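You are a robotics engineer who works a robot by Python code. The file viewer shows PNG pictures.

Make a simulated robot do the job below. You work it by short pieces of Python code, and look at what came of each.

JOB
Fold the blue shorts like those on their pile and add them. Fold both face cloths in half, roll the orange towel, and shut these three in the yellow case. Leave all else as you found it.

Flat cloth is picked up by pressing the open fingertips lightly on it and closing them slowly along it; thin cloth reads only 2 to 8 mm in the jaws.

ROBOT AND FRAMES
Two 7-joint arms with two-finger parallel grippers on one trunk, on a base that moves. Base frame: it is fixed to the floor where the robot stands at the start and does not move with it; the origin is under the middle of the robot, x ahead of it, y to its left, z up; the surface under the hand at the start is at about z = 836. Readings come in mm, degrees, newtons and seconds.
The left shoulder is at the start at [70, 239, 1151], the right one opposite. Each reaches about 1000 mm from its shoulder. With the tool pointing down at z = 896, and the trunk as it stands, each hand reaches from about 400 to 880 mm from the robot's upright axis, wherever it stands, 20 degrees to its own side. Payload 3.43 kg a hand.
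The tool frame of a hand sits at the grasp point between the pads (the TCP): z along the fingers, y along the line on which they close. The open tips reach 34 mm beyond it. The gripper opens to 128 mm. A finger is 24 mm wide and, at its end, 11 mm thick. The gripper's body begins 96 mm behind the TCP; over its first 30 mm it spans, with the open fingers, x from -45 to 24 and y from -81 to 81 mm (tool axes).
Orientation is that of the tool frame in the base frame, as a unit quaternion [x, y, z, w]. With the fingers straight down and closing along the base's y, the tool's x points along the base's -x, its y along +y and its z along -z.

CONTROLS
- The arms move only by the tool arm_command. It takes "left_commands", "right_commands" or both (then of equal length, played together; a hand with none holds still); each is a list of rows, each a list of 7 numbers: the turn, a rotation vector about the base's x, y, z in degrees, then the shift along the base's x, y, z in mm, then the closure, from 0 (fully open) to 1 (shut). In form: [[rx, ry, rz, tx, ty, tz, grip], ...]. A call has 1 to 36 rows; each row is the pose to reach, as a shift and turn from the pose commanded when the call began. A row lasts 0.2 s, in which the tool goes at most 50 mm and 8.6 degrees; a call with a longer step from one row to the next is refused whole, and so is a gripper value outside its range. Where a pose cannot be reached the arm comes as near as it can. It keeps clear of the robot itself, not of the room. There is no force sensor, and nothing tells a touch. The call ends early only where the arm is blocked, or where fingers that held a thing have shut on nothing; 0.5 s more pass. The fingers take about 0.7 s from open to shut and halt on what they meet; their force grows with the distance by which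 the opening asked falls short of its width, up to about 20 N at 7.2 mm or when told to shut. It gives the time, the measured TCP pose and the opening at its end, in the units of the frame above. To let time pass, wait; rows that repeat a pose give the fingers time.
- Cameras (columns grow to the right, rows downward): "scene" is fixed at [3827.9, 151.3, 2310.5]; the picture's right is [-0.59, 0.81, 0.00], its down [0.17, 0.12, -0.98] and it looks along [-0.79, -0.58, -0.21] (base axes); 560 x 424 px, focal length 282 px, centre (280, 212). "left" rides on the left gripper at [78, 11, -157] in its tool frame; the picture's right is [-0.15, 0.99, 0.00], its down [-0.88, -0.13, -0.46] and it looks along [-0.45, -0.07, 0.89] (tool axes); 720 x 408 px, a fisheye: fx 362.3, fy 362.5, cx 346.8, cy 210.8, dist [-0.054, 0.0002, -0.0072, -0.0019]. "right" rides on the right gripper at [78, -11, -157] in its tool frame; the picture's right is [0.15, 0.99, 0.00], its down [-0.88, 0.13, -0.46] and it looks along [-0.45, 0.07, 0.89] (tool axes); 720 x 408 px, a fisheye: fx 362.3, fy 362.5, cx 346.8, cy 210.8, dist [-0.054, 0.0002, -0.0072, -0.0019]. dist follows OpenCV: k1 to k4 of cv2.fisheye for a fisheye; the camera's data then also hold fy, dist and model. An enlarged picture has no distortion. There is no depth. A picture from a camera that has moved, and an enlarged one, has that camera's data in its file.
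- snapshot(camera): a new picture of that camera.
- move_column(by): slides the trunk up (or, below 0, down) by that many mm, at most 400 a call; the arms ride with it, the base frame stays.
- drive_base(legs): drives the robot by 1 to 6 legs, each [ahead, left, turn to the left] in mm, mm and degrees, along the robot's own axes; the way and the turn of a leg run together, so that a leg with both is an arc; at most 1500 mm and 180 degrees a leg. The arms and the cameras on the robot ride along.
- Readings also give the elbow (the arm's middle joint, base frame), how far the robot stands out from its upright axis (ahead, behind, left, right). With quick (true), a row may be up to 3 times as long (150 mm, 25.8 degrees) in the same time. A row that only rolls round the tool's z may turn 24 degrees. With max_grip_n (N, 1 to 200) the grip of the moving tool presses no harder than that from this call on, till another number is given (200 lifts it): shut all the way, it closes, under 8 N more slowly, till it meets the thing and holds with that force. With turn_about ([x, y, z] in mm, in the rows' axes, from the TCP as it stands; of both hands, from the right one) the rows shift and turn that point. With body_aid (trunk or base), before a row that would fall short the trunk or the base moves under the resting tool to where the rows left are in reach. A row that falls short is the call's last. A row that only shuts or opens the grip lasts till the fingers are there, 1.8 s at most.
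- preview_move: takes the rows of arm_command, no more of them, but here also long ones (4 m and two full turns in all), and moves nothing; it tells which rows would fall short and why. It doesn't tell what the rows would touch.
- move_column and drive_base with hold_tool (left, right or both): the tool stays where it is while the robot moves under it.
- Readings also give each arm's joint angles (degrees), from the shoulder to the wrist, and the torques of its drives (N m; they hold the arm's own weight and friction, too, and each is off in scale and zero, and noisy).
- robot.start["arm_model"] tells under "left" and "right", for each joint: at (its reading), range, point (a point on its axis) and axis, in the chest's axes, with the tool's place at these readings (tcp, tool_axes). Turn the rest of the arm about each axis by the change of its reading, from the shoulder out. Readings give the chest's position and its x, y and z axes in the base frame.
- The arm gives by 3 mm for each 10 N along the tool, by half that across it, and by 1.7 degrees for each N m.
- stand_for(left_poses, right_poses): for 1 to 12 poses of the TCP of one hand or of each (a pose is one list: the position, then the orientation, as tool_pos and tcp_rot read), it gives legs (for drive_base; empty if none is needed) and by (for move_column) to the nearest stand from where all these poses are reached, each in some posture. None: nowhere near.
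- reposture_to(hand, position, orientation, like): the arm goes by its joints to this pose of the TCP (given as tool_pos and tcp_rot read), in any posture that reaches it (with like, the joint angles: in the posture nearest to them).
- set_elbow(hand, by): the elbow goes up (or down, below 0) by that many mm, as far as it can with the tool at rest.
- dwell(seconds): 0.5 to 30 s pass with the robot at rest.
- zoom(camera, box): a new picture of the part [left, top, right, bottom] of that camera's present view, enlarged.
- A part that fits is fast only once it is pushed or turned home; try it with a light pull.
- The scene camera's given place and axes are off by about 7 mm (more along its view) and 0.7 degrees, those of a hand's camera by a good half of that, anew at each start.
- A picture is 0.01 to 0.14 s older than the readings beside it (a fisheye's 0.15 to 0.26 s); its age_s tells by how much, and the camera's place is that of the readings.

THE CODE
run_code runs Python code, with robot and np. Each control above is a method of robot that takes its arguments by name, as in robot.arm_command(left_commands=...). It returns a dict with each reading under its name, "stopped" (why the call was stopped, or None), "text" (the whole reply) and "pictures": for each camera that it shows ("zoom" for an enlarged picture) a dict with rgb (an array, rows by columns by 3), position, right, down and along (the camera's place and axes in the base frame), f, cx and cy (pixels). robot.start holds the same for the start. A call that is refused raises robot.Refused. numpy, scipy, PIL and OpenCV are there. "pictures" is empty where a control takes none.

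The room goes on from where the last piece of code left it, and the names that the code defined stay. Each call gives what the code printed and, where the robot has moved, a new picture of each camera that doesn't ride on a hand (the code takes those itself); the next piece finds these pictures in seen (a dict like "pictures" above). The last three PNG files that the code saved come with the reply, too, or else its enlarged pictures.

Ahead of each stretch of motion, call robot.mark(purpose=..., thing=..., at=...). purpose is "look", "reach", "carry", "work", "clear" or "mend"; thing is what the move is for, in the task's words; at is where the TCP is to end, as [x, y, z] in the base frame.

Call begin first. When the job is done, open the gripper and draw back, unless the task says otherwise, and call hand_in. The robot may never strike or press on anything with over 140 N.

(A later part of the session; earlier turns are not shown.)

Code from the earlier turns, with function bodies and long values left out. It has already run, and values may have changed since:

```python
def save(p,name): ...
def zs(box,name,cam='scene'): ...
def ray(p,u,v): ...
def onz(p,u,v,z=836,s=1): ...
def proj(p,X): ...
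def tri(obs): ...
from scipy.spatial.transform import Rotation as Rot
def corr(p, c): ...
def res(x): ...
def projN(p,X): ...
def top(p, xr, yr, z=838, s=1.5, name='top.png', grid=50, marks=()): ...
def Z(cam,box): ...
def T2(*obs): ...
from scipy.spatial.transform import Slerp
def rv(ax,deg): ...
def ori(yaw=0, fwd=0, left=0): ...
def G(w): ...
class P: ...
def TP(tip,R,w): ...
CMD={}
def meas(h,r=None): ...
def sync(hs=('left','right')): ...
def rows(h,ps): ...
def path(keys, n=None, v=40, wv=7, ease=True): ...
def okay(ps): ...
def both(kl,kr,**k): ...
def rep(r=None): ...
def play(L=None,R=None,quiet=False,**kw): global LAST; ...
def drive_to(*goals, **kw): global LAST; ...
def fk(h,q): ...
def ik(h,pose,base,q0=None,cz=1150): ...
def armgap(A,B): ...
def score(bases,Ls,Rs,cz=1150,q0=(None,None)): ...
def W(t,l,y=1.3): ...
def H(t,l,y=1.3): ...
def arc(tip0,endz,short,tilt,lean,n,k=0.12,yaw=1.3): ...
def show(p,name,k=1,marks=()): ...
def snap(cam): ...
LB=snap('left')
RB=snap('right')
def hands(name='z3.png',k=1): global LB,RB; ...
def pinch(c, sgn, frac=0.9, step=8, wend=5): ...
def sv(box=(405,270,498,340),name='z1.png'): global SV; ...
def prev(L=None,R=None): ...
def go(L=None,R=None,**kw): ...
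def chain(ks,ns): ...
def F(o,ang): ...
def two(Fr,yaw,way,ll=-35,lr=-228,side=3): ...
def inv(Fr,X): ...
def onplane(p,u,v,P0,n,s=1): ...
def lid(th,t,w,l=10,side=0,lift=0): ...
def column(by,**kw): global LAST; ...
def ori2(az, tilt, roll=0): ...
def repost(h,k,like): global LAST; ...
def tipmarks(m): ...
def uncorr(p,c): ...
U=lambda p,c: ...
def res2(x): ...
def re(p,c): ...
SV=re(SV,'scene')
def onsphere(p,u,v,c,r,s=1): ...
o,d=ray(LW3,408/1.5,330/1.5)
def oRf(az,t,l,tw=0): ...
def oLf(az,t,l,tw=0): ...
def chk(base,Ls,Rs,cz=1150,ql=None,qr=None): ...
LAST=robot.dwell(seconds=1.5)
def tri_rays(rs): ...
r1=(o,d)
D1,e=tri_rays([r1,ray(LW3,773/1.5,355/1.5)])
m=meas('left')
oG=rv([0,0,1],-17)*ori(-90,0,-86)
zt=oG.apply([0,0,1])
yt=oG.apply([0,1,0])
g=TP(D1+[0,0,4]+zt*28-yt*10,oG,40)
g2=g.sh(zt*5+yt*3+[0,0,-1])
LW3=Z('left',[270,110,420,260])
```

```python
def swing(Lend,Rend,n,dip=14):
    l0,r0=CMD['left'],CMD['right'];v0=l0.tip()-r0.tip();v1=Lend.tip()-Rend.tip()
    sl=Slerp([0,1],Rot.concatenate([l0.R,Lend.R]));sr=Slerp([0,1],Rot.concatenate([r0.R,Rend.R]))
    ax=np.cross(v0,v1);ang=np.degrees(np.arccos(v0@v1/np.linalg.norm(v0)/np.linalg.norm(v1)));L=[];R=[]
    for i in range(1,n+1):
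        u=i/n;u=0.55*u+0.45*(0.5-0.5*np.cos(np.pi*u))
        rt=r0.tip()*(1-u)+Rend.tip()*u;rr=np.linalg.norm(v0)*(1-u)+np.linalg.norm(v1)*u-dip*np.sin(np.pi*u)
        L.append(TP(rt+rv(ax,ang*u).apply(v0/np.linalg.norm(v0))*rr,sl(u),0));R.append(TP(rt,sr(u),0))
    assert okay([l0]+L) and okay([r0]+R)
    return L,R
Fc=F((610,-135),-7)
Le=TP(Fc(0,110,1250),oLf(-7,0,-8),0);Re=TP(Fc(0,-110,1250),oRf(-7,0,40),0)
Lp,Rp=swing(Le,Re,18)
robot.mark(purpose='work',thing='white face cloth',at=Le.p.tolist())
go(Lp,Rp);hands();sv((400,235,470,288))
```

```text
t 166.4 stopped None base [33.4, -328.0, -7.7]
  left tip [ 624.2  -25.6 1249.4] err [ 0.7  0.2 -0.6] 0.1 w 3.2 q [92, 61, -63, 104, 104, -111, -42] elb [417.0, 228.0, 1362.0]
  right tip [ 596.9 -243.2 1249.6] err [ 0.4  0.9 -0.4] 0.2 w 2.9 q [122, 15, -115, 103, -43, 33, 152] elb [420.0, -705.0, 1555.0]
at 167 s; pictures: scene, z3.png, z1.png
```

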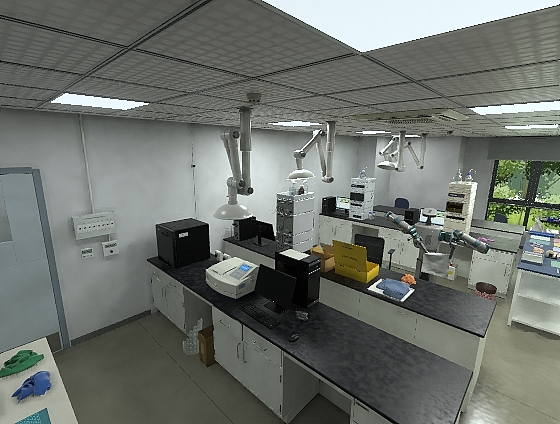

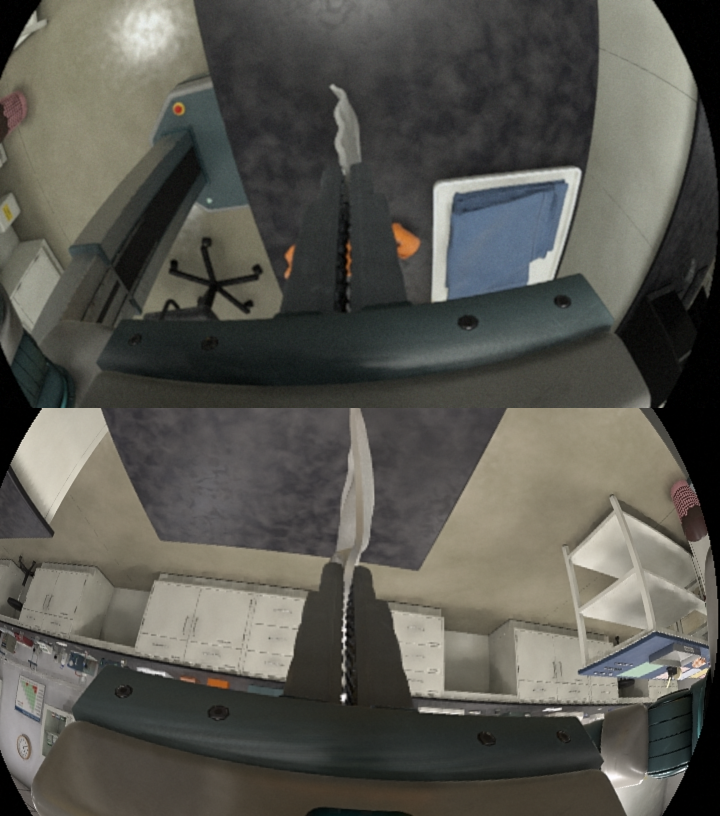

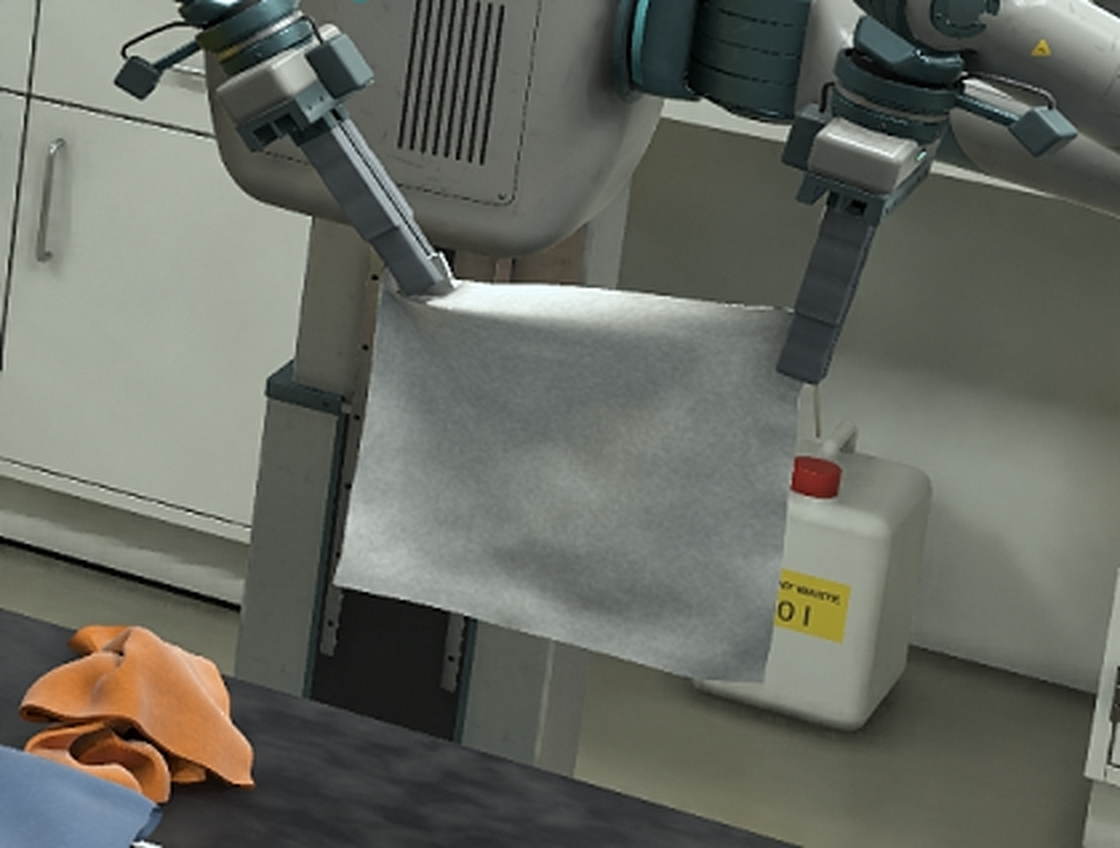

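```python
nx=Fc(1,0,0)-Fc(0,0,0)
for n,uv in dict(TL=(795,310),TR=(385,280),TRm=(455,282),BL=(764,681),BR=(334,585),Bm=(540,635)).items(): print(n,inv(Fc,onplane(SV,*uv,Fc(0,0,0),nx,2)))
print(inv(Fc,tri([(SV,764/2,681/2),(LB,333,86)])[0]))
```

```text
TL [  -0.   100.2 1289.8]
TR [  -0.  -137.7 1245.2]
TRm [   0.   -95.4 1255.3]
BL [  -0.   115.3 1040. ]
BR [   0.  -143.8 1022.5]
Bm [  -0.   -15.5 1028.4]
[ -12.4  113.1 1035. ]
at 167 s; pictures: none, as the robot has not moved
```

```python
robot.mark(purpose='work',thing='white face cloth',at=[740,80,960])
drive_to((47,-205,-7.5))
column(-165)
print(CMD)
lt,rt=CMD['left'].tip(),CMD['right'].tip();mid=(lt+rt)/2
Ff=F((mid[0]-15,mid[1]),-7)
def pair(way,hl=110,hr=-110):
    return ([CMD['left']]+[TP(Ff(sl_,hl,zl),oLf(-7,tl,-8),w) for sl_,zl,tl,sr_,zr,tr,w in way],
            [CMD['right']]+[TP(Ff(sr_,hr,zr),oRf(-7,tr,40),w) for sl_,zl,tl,sr_,zr,tr,w in way])
w1=[(0,1046,0,0,1061,0,0),(28,1015,-3,30,1030,-3,0),(85,965,-3,90,977,-3,0),(140,925,0,145,935,0,0)]
w2=[(115,912,12,112,920,8,0),(80,888,25,70,892,16,0),(46,856,35,32,858,22,0)]
print(prev(*both(*pair(w1+w2),v=20)))
```

```text
legs [[-2.8, 123.7, 0.2]]
t 169.4 stopped None base [52.8, -205.9, -7.9]
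  left tip [ 638.    98.4 1249.1] err [0. 0. 0.] 0.0 w 3.2 q [92, 61, -63, 104, 104, -111, -42] elb [430.0, 352.0, 1362.0]
  right tip [ 610.4 -119.8 1249.7] err [0. 0. 0.] 0.0 w 2.9 q [122, 15, -115, 103, -43, 32, 152] elb [434.0, -581.0, 1556.0]
t 172.1 stopped None base [52.9, -205.8, -7.9]
  left tip [ 637.1   98.4 1085. ] err [0. 0. 0.] 0.0 w 3.2 q [91, 61, -63, 104, 104, -111, -42] elb [431.0, 352.0, 1196.0]
  right tip [ 609.7 -118.7 1086.1] err [0. 0. 0.] 0.0 w 2.9 q [122, 15, -114, 103, -43, 33, 153] elb [434.0, -581.0, 1390.0]
chest [54.5, -200.9, 1175.1]
{'left': P([ 637.6  103.1 1118.7],tip=[ 637.1   98.4 1085. ],z=[-0.02 -0.14 -0.99],y=[ 0.99 -0.12  0.  ],w=0), 'right': P([ 607.  -140.5 1112.1],tip=[ 609.7 -118.7 1086.1],z=[ 0.08  0.64 -0.76],y=[-0.99  0.12 -0.  ],w=0)}
True
at 172 s; pictures: scene
```

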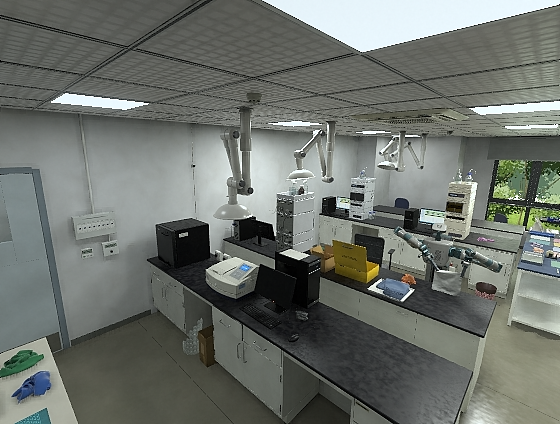

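```python
go(*both(*pair(w1),v=20));hands();sv((420,268,480,313))
```

```text
t 175.1 stopped None base [52.9, -205.8, -7.9]
  left tip [761.2  82.5 923.9] err [ 0.4  0.5 -1.1] 0.3 w 3.2 q [82, 52, -74, 84, 90, -95, -58] elb [480.0, 301.0, 1144.0]
  right tip [ 738.9 -137.   933.3] err [ 0.1 -0.1 -1.8] 0.4 w 2.9 q [100, 10, -114, 77, -44, 39, 133] elb [498.0, -554.0, 1240.0]
at 175 s; pictures: scene, z3.png, z1.png
```

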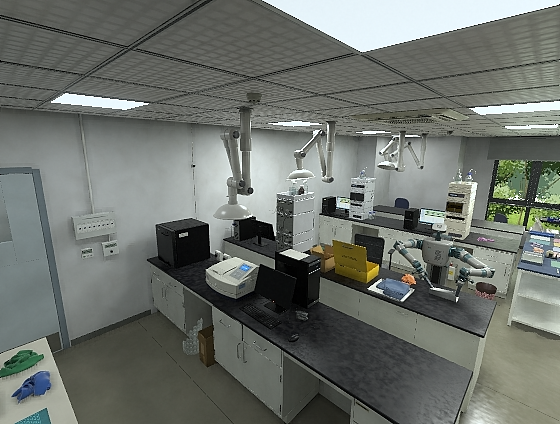

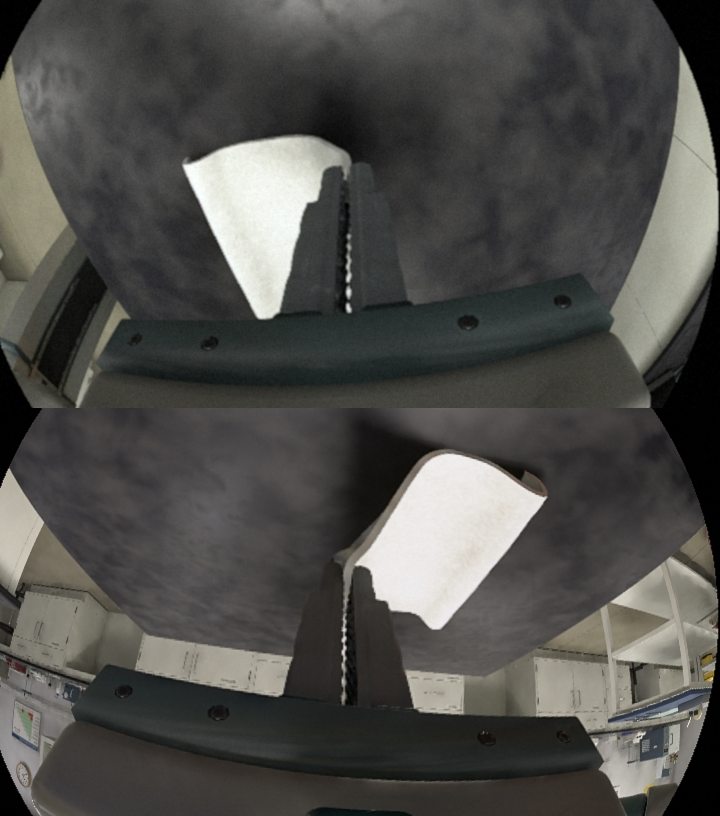

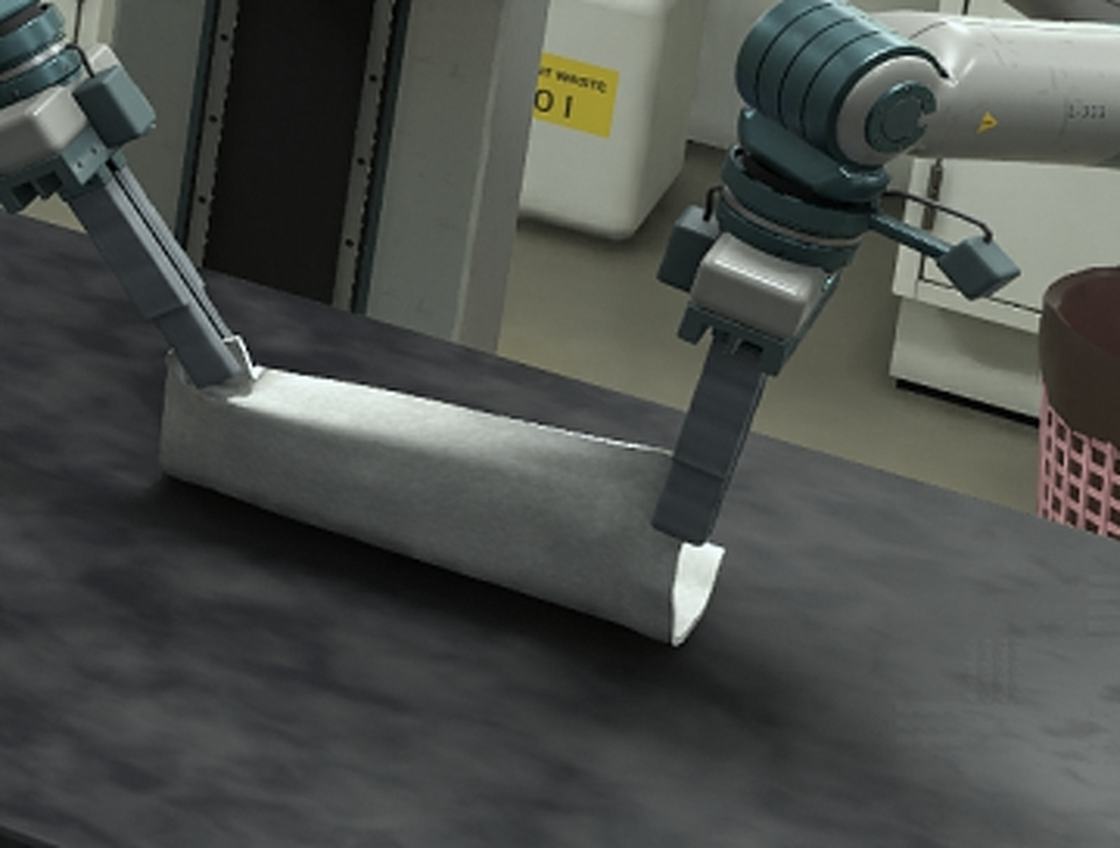

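```python
RW3=Z('right',[340,10,580,250]);show(RW3,'z2.png',1.5)
LW3=Z('left',[150,110,370,330]);show(LW3,'z3.png',1.5)
```

```text
at 175 s; pictures: z2.png, z3.png
```

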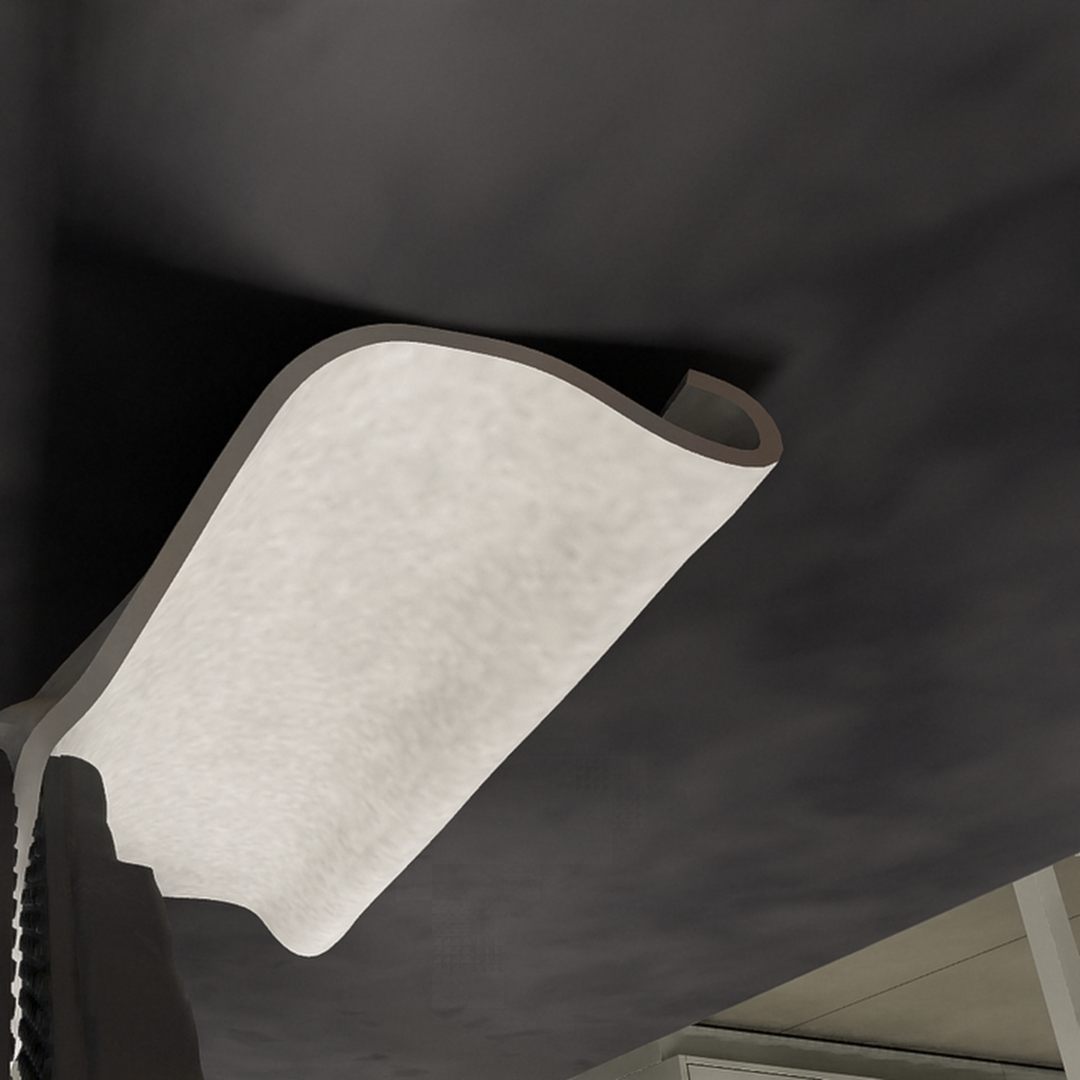

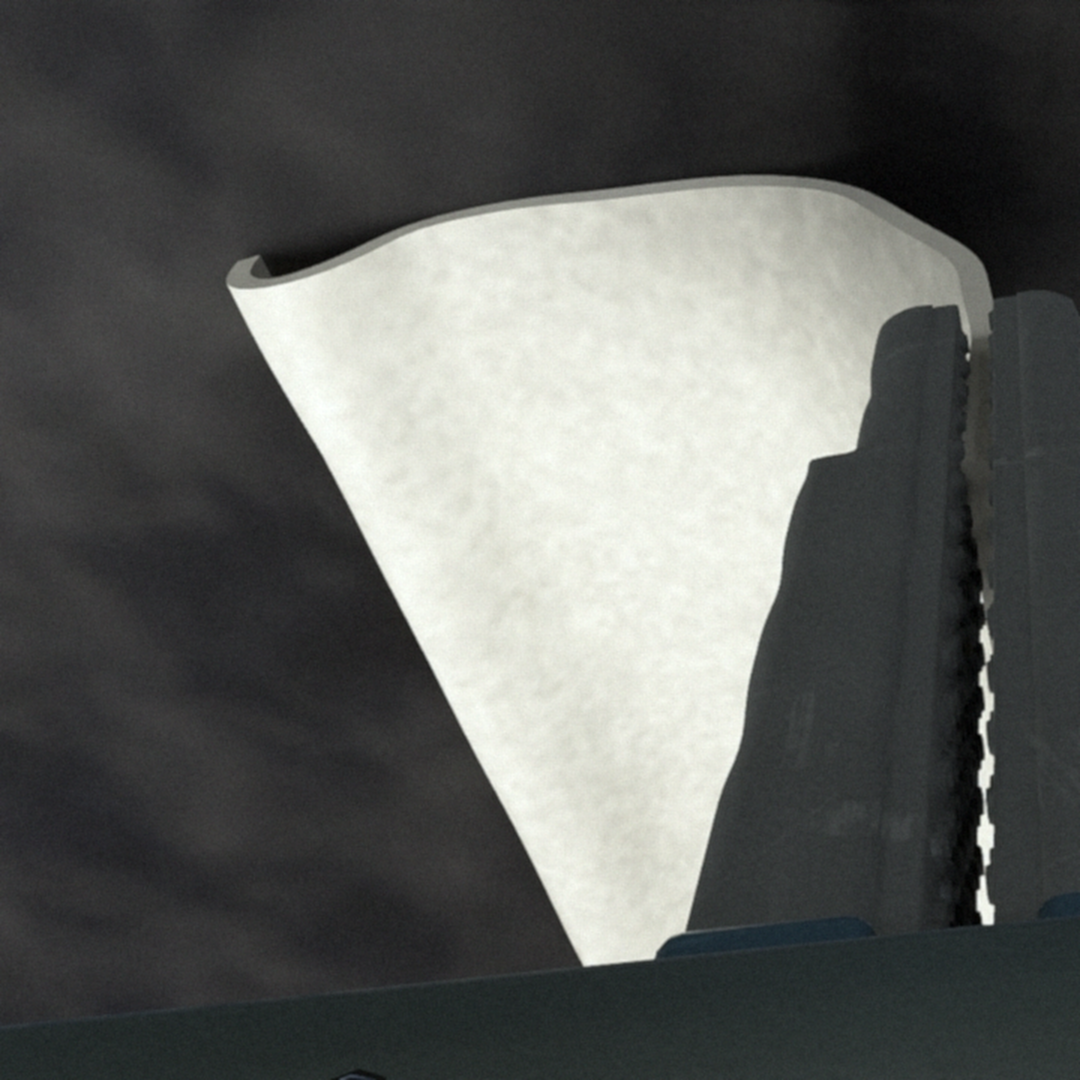

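```python
robot.mark(purpose='mend',thing='white face cloth',at=Ff(200,110,985).tolist())
go(*both(*pair([(165,940,0,170,950,0,0),(200,950,0,205,960,0,0)]),v=18));hands();sv((420,268,480,313))
```

```text
t 176.7 stopped None base [52.8, -205.8, -7.9]
  left tip [820.4  75.3 948.4] err [-0.   0.6 -1.6] 0.3 w 3.2 q [86, 44, -73, 68, 89, -98, -66] elb [517.0, 251.0, 1159.0]
  right tip [ 798.4 -144.6  958.4] err [ 0.1 -0.4 -1.7] 0.4 w 2.9 q [98, 6, -109, 59, -41, 51, 125] elb [507.0, -521.0, 1225.0]
at 177 s; pictures: scene, z3.png, z1.png
```

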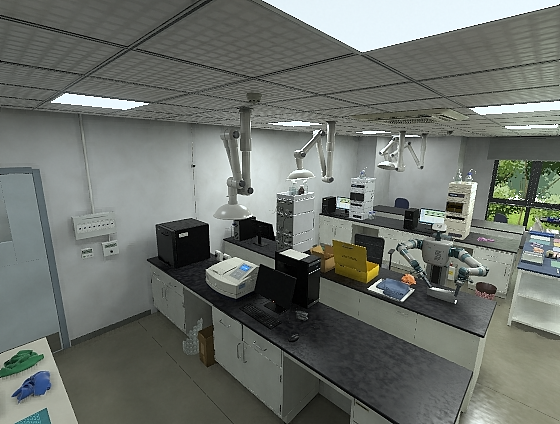

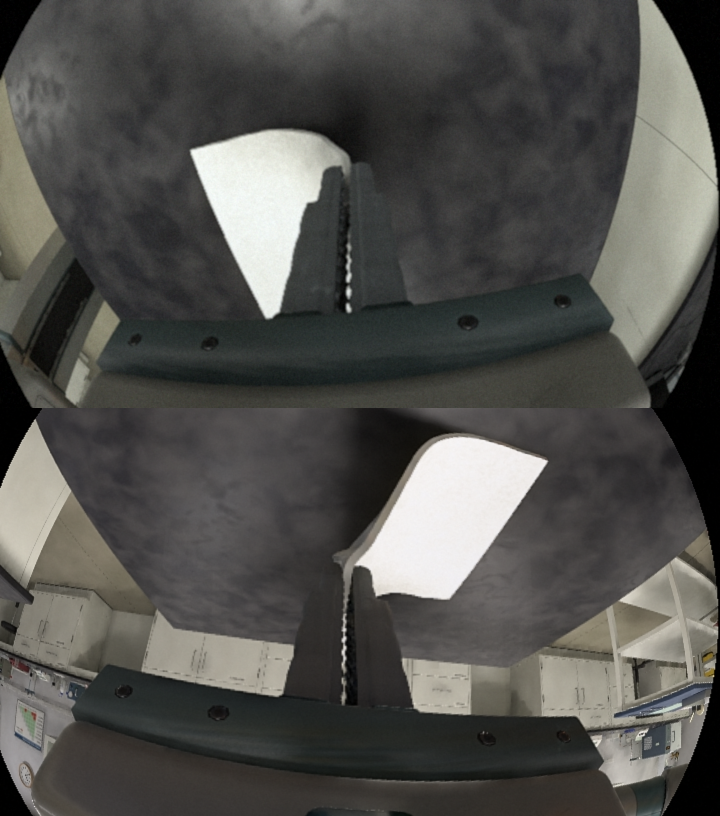

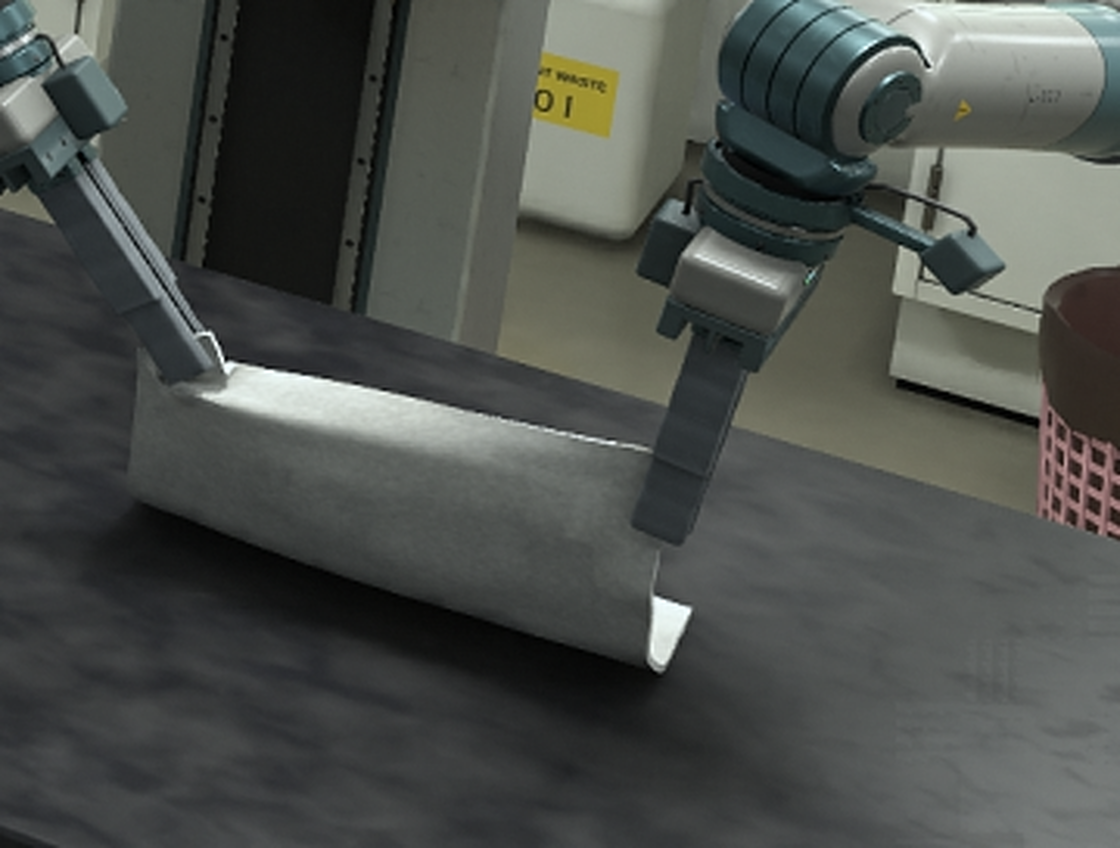

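```python
bl=inv(Ff,onz(LB,190,150,840));br=inv(Ff,onz(RB,547,461-408,840));print(bl,br,inv(Ff,onz(RB,450,599-408,840)),inv(Ff,onz(SV,692,607,840,2)))
sL,sR=bl[0],br[0]
w2=[(sL+138,918,3,sR+138,930,2,0),(sL+112,902,12,sR+108,912,8,0),(sL+76,884,24,sR+66,888,15,0),(sL+48,860,32,sR+34,862,20,0)]
robot.mark(purpose='work',thing='white face cloth',at=Ff(sL+30,110,890).tolist())
go(*both(*pair(w2),v=18));hands();sv((420,272,480,317))
```

```text
[ 52.2 109.7 840. ] [  61.3 -148.2  840. ] [ 52.4 109.5 840. ] [ 44.5 107.9 840. ]
t 179.5 stopped None base [52.9, -205.8, -7.9]
  left tip [721.9  86.8 858.6] err [ 0.7 -0.2 -1.4] 0.3 w 3.2 q [65, 71, -74, 119, 59, -60, -38] elb [361.0, 395.0, 1111.0]
  right tip [ 689.6 -131.5  860.3] err [ 0.1 -0.6 -1.7] 0.3 w 2.9 q [114, -2, -146, 101, -41, -10, 134] elb [488.0, -472.0, 1327.0]
at 179 s; pictures: scene, z3.png, z1.png
```

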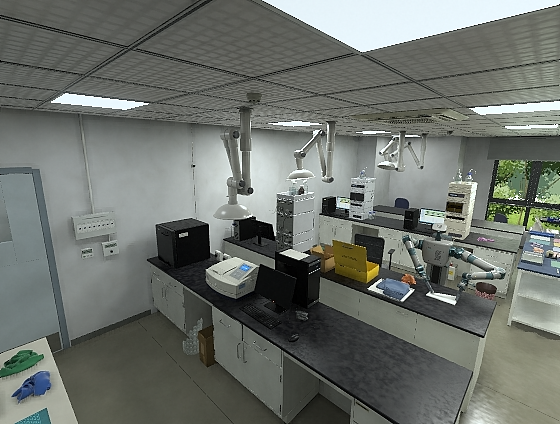

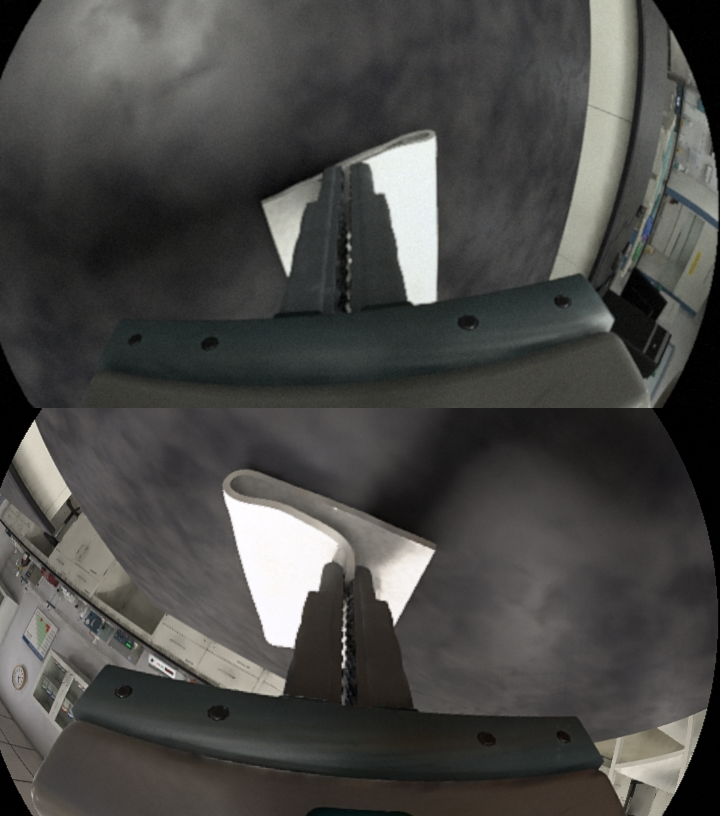

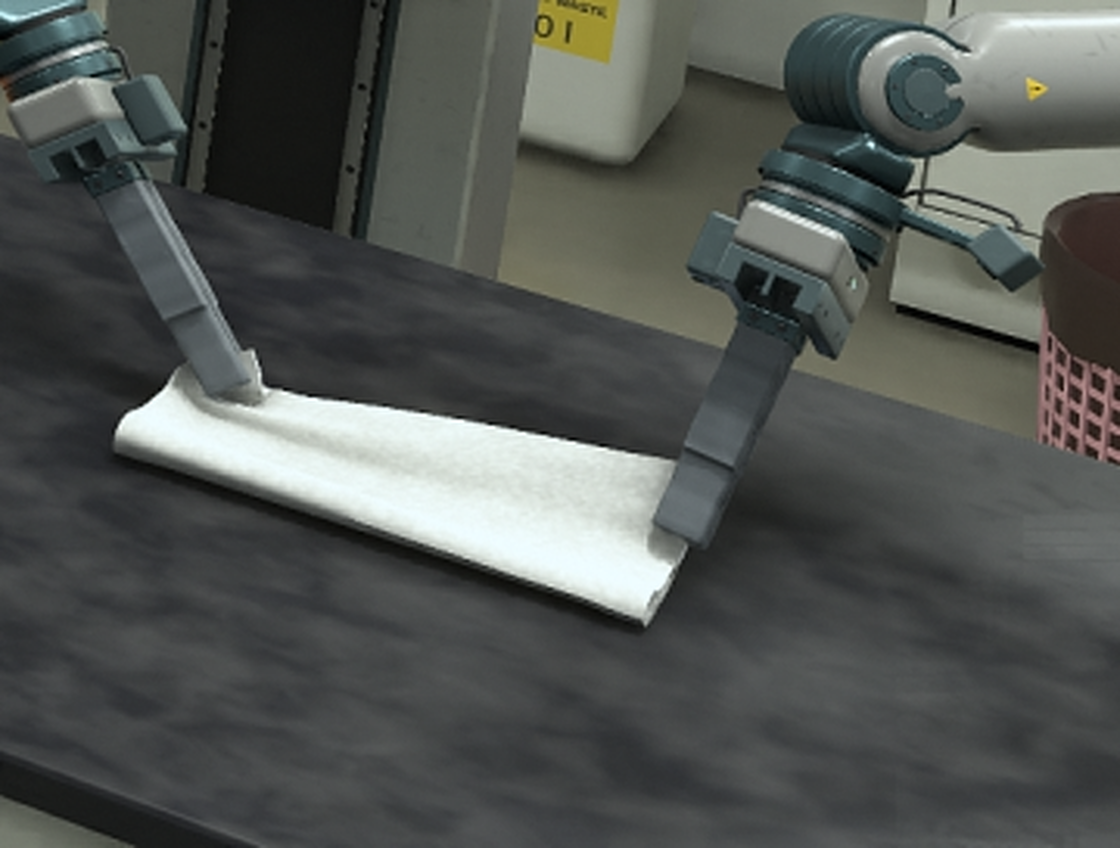

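```python
print('left corner',inv(Ff,onz(LB,261,202,840)),'nose',inv(Ff,onz(LB,436,134,847)))
print('right corner',inv(Ff,onz(RB,435,547-408,840)),'nose',inv(Ff,onz(RB,223,485-408,847)))
print('scene nose',inv(Ff,onz(SV,645,624,839,2)),inv(Ff,onz(SV,114,450,839,2)))
print(inv(Ff,meas('left').tip()),inv(Ff,meas('right').tip()))
```

```text
left corner [ 52.  112.5 840. ] nose [182.7 111.4 847. ]
right corner [  61.9 -151.1  840. ] nose [ 185.9 -137.7  847. ]
scene nose [166.9 111.4 839. ] [ 170.8 -147.1  839. ]
[100.9 110.1 858.6] [  95.4 -110.5  860.3]
at 179 s; pictures: none, as the robot has not moved
```

```python
w3=[(sL+40,857,32,sR+32,860,20,0),(sL+38,858,32,sR+31,859,18,24),(sL+10,858,32,sR+5,859,16,24),(sL-18,860,30,sR-22,861,14,24),(sL-35,900,24,sR-35,900,8,30)]
kl,kr=pair(w3);ns=[1,1,2,2,2]
robot.mark(purpose='clear',thing='white face cloth',at=kl[-1].p.tolist())
go(chain(kl,ns),chain(kr,ns));hands();sv((425,282,470,316))
top(SV,(600,860),(-220,140),z=845,name='z2.png',s=3,grid=20);
```

```text
t 182.6 stopped None base [52.9, -205.7, -7.9]
  left tip [639.7  96.9 899.2] err [ 0.7  0.  -0.9] 0.3 w 30.1 q [68, 77, -70, 129, 71, -70, -38] elb [327.0, 416.0, 1138.0]
  right tip [ 621.1 -123.9  898.8] err [ 0.1 -1.4 -1.2] 0.1 w 30.1 q [118, 3, -139, 108, -36, 0, 135] elb [474.0, -506.0, 1352.0]
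at 183 s; pictures: scene, z3.png, z1.png, z2.png
```

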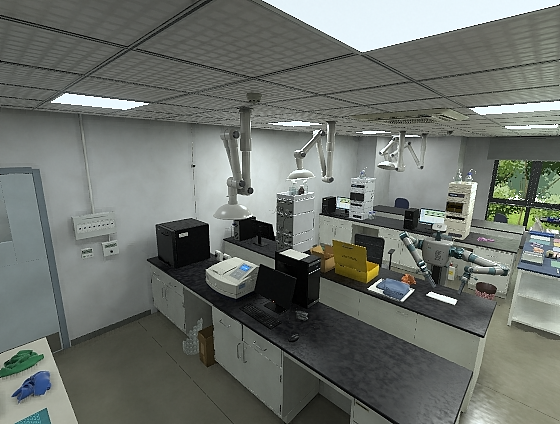

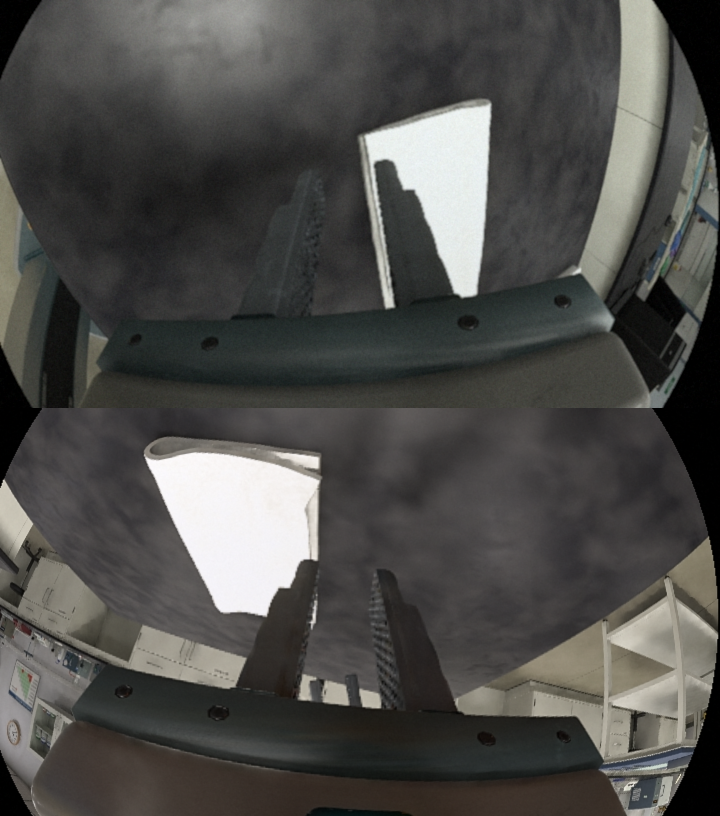

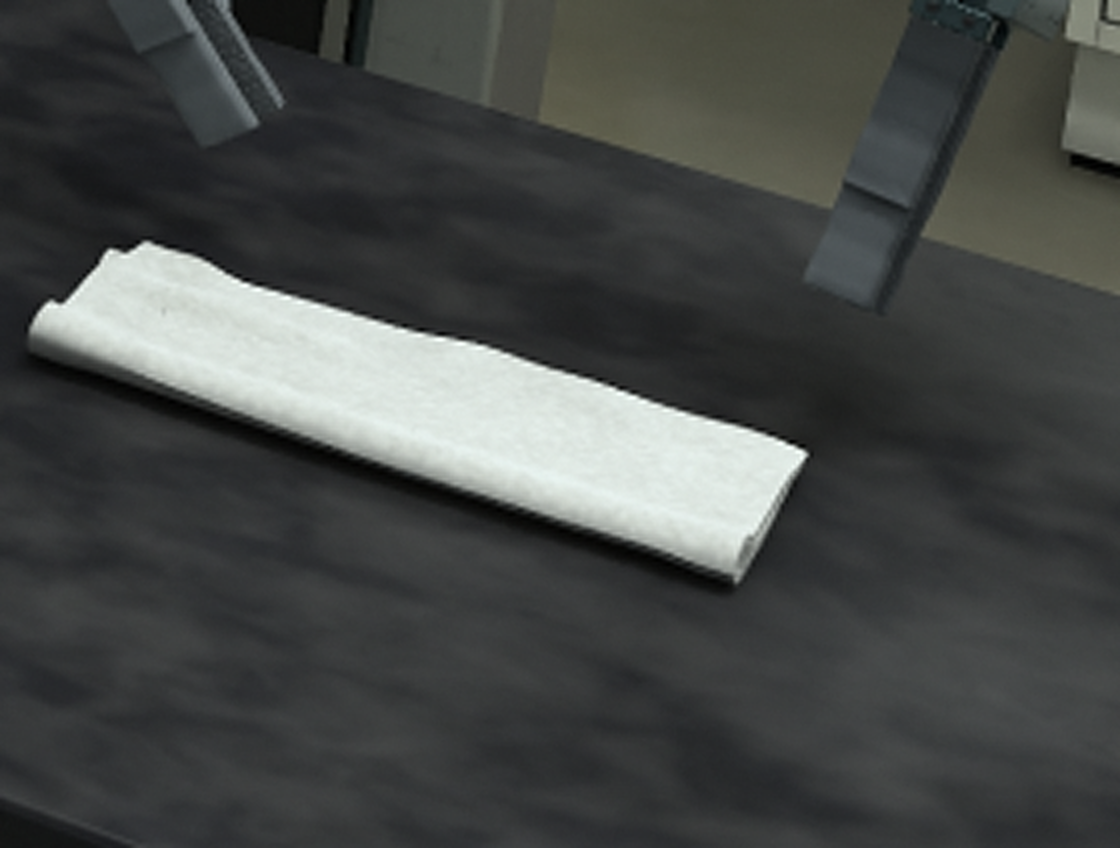

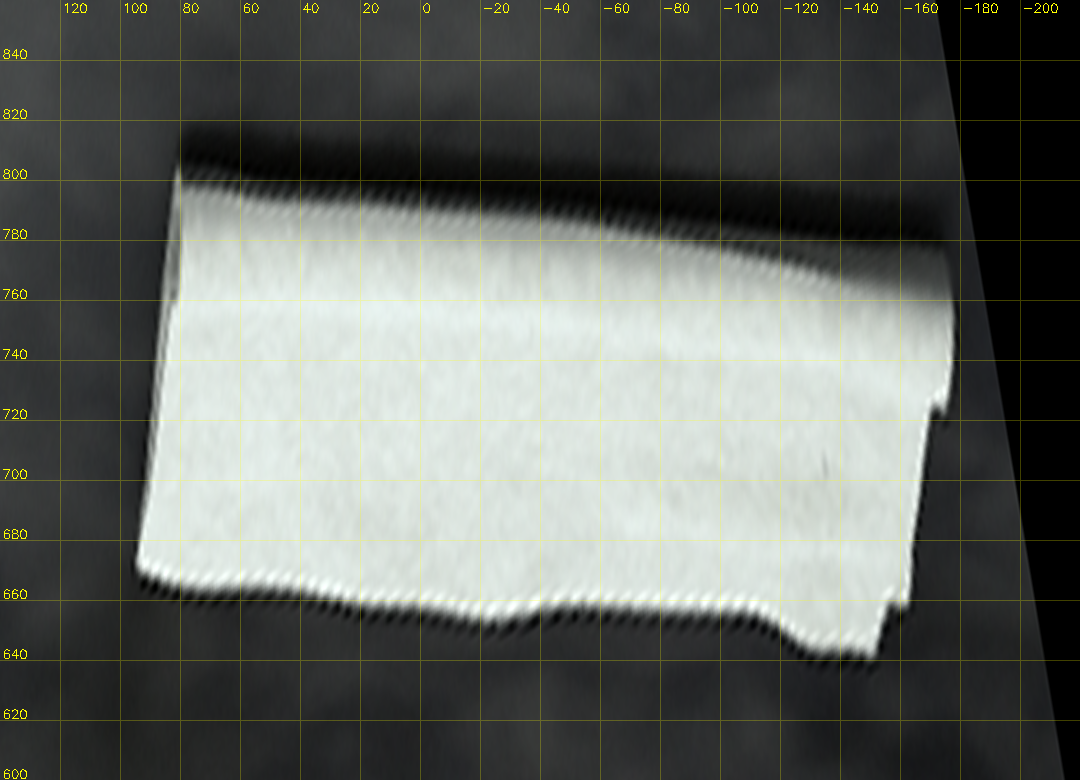

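```python
oP=ori2(84,14,180)
print(oP.apply([1,0,0]),oP.apply([0,1,0]))
kr=[CMD['right'],TP([670,-160,915],ori2(60,22,180+0)if False else rv([0,0,1],35)*oRf(-7,2,22),40),TP([716,-160,890],oP,46)]
kl=[CMD['left'],TP([600,110,1020],oLf(-7,10,-30),46)]
Lp,Rp=both(kl,kr)
robot.mark(purpose='reach',thing='white face cloth',at=[716,-158,878])
go(Lp,Rp);hands()
RW3=Z('right',[200,0,500,300]);top(RW3,(620,820),(-240,-60),z=843,name='z2.png',s=4,grid=10);
```

```text
[ 0.99 -0.1  -0.  ] [-0.1  -0.96 -0.24]
t 186.3 stopped None base [52.9, -205.8, -7.9]
  left tip [ 601.3  110.3 1019.1] err [ 1.2  0.3 -0.9] 0.2 w 46.1 q [75, 82, -60, 113, 114, -80, -59] elb [300.0, 429.0, 1167.0]
  right tip [ 716.2 -160.5  887.9] err [ 0.3 -0.4 -2.1] 0.3 w 45.8 q [104, 0, -118, 72, -60, 57, 59] elb [506.0, -478.0, 1262.0]
at 186 s; pictures: scene, z3.png, z2.png
```

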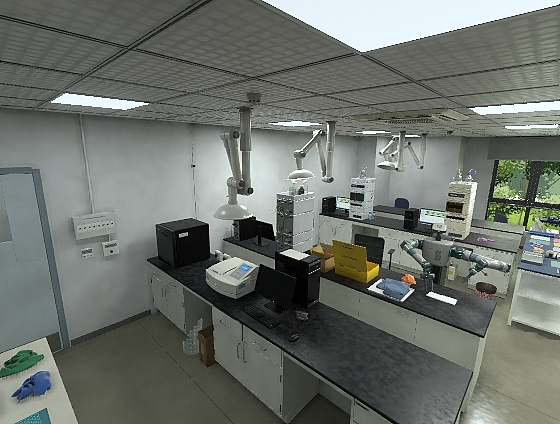

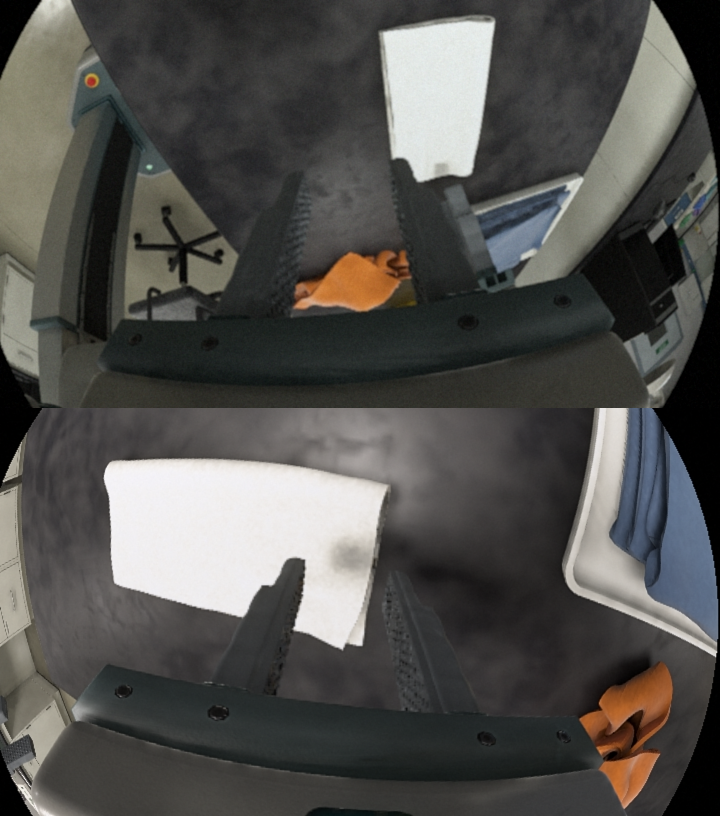

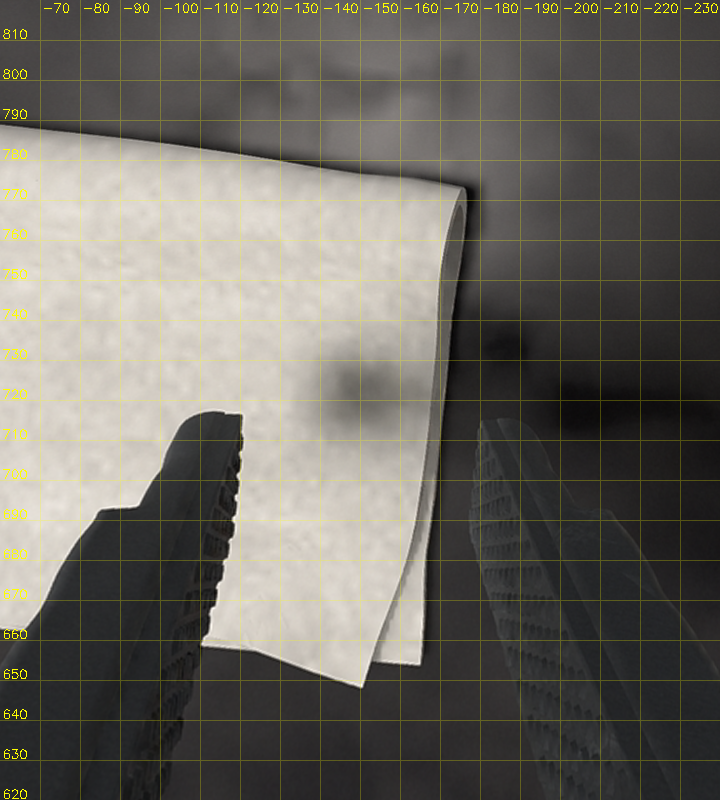

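```python
import inspect
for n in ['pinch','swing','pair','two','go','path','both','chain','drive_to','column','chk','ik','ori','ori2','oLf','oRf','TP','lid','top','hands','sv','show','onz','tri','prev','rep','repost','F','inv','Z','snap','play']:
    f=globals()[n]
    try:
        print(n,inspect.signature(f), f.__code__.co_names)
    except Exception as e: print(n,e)
print(CMD['right'].tip(),CMD['left'].tip())
hands(); sv((400,250,500,326))
```

```text
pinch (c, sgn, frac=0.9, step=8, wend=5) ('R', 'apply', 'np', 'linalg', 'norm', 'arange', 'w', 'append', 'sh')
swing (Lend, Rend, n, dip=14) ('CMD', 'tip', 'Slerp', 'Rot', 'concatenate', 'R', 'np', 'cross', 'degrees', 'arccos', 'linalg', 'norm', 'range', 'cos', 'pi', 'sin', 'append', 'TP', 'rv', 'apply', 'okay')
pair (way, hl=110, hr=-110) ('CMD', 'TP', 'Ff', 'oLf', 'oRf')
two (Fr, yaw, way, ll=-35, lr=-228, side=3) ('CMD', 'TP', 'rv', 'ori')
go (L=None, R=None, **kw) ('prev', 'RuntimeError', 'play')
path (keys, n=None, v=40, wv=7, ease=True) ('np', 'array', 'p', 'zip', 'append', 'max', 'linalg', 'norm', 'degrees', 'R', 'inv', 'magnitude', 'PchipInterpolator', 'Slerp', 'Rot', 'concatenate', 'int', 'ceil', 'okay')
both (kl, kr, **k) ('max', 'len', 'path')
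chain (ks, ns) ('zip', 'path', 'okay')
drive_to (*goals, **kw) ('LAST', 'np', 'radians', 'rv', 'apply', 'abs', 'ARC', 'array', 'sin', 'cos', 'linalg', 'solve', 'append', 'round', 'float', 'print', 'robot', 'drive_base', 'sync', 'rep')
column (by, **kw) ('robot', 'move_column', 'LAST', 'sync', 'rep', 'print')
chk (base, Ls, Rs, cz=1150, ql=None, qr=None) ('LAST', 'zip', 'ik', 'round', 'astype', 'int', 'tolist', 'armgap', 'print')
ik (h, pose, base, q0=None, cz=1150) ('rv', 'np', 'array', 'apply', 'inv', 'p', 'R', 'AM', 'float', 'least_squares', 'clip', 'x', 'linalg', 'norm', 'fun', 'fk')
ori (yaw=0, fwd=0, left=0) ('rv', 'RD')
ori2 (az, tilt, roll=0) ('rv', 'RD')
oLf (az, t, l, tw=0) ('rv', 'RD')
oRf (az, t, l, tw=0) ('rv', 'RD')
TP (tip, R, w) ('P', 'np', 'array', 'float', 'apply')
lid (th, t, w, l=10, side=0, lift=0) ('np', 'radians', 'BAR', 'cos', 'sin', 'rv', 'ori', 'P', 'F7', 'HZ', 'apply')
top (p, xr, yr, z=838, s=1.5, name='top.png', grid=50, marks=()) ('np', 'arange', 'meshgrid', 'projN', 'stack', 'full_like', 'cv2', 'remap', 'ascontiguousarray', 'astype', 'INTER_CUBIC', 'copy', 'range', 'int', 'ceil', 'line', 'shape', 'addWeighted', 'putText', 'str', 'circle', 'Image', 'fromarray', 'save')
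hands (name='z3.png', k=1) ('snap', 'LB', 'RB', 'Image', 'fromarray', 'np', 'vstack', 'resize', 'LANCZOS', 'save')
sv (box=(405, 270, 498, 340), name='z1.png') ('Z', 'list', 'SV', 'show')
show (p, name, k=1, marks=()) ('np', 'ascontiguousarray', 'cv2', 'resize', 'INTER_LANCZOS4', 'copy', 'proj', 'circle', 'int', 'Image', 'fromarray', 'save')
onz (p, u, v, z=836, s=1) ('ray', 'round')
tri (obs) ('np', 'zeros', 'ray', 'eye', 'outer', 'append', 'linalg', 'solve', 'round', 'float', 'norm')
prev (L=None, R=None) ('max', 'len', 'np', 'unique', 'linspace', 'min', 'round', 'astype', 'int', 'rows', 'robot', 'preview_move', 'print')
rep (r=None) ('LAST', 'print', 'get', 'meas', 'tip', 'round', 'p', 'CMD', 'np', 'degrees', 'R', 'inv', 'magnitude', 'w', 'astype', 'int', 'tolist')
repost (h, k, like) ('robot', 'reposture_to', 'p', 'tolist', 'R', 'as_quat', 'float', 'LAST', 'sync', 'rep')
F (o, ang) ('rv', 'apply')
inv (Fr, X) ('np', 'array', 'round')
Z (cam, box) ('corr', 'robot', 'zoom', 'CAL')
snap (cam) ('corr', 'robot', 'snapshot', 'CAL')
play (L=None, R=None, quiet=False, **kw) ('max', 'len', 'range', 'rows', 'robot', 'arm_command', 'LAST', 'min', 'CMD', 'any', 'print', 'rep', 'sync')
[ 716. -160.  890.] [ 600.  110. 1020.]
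at 186 s; pictures: z3.png, z1.png
```

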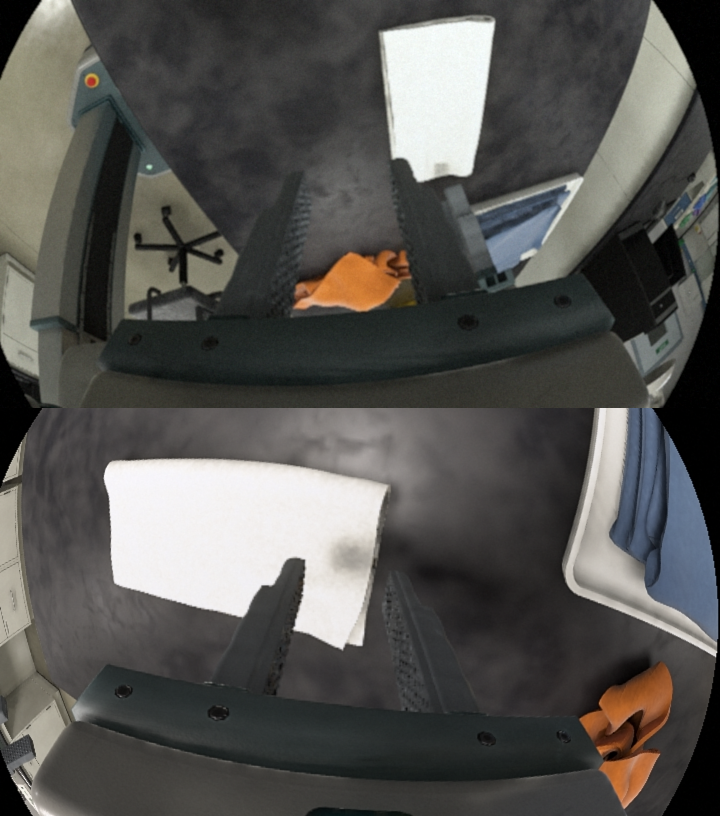

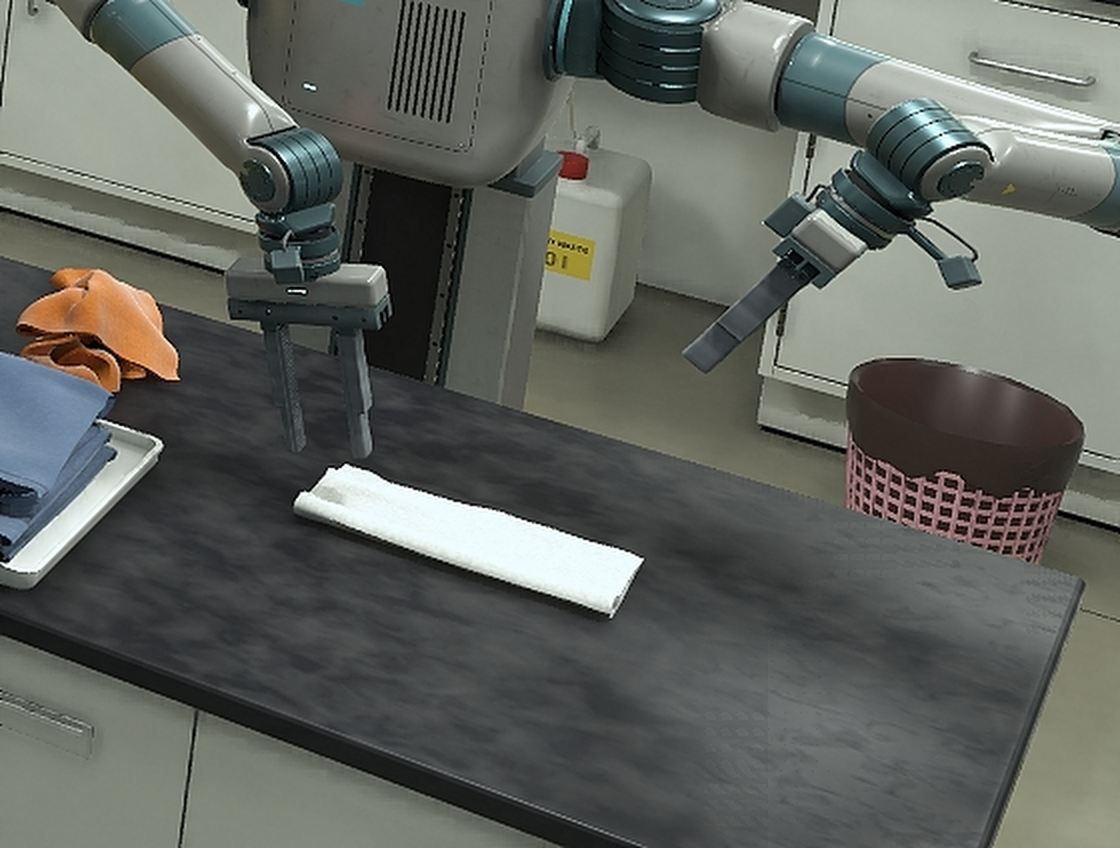

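```python
top(RB,(620,840),(-230,120),z=842,s=3,name='top.png',grid=50)
print(LAST.keys())
print(CMD['right'].R.as_matrix().round(2))
zz=Z('right',(260,40,460,260)); show(zz,'z2.png')
```

```text
dict_keys(['stopped', 'text', 't', 'left_tool_pos', 'left_tcp_rot', 'left_gripper_width', 'left_joint angles', 'left_joint torques', 'left_elbow', 'right_tool_pos', 'right_tcp_rot', 'right_gripper_width', 'right_joint angles', 'right_joint torques', 'right_elbow', "left joints allow a turn about the tool's z of", "right joints allow a turn about the tool's z of", 'trunk travel left (down, up)', 'robot x, y, heading', 'stands out', 'chest position', 'chest axes', 'pictures'])
[[ 0.99 -0.1   0.03]
 [-0.1  -0.96  0.24]
 [ 0.   -0.24 -0.97]]
at 186 s; pictures: top.png, z2.png
```

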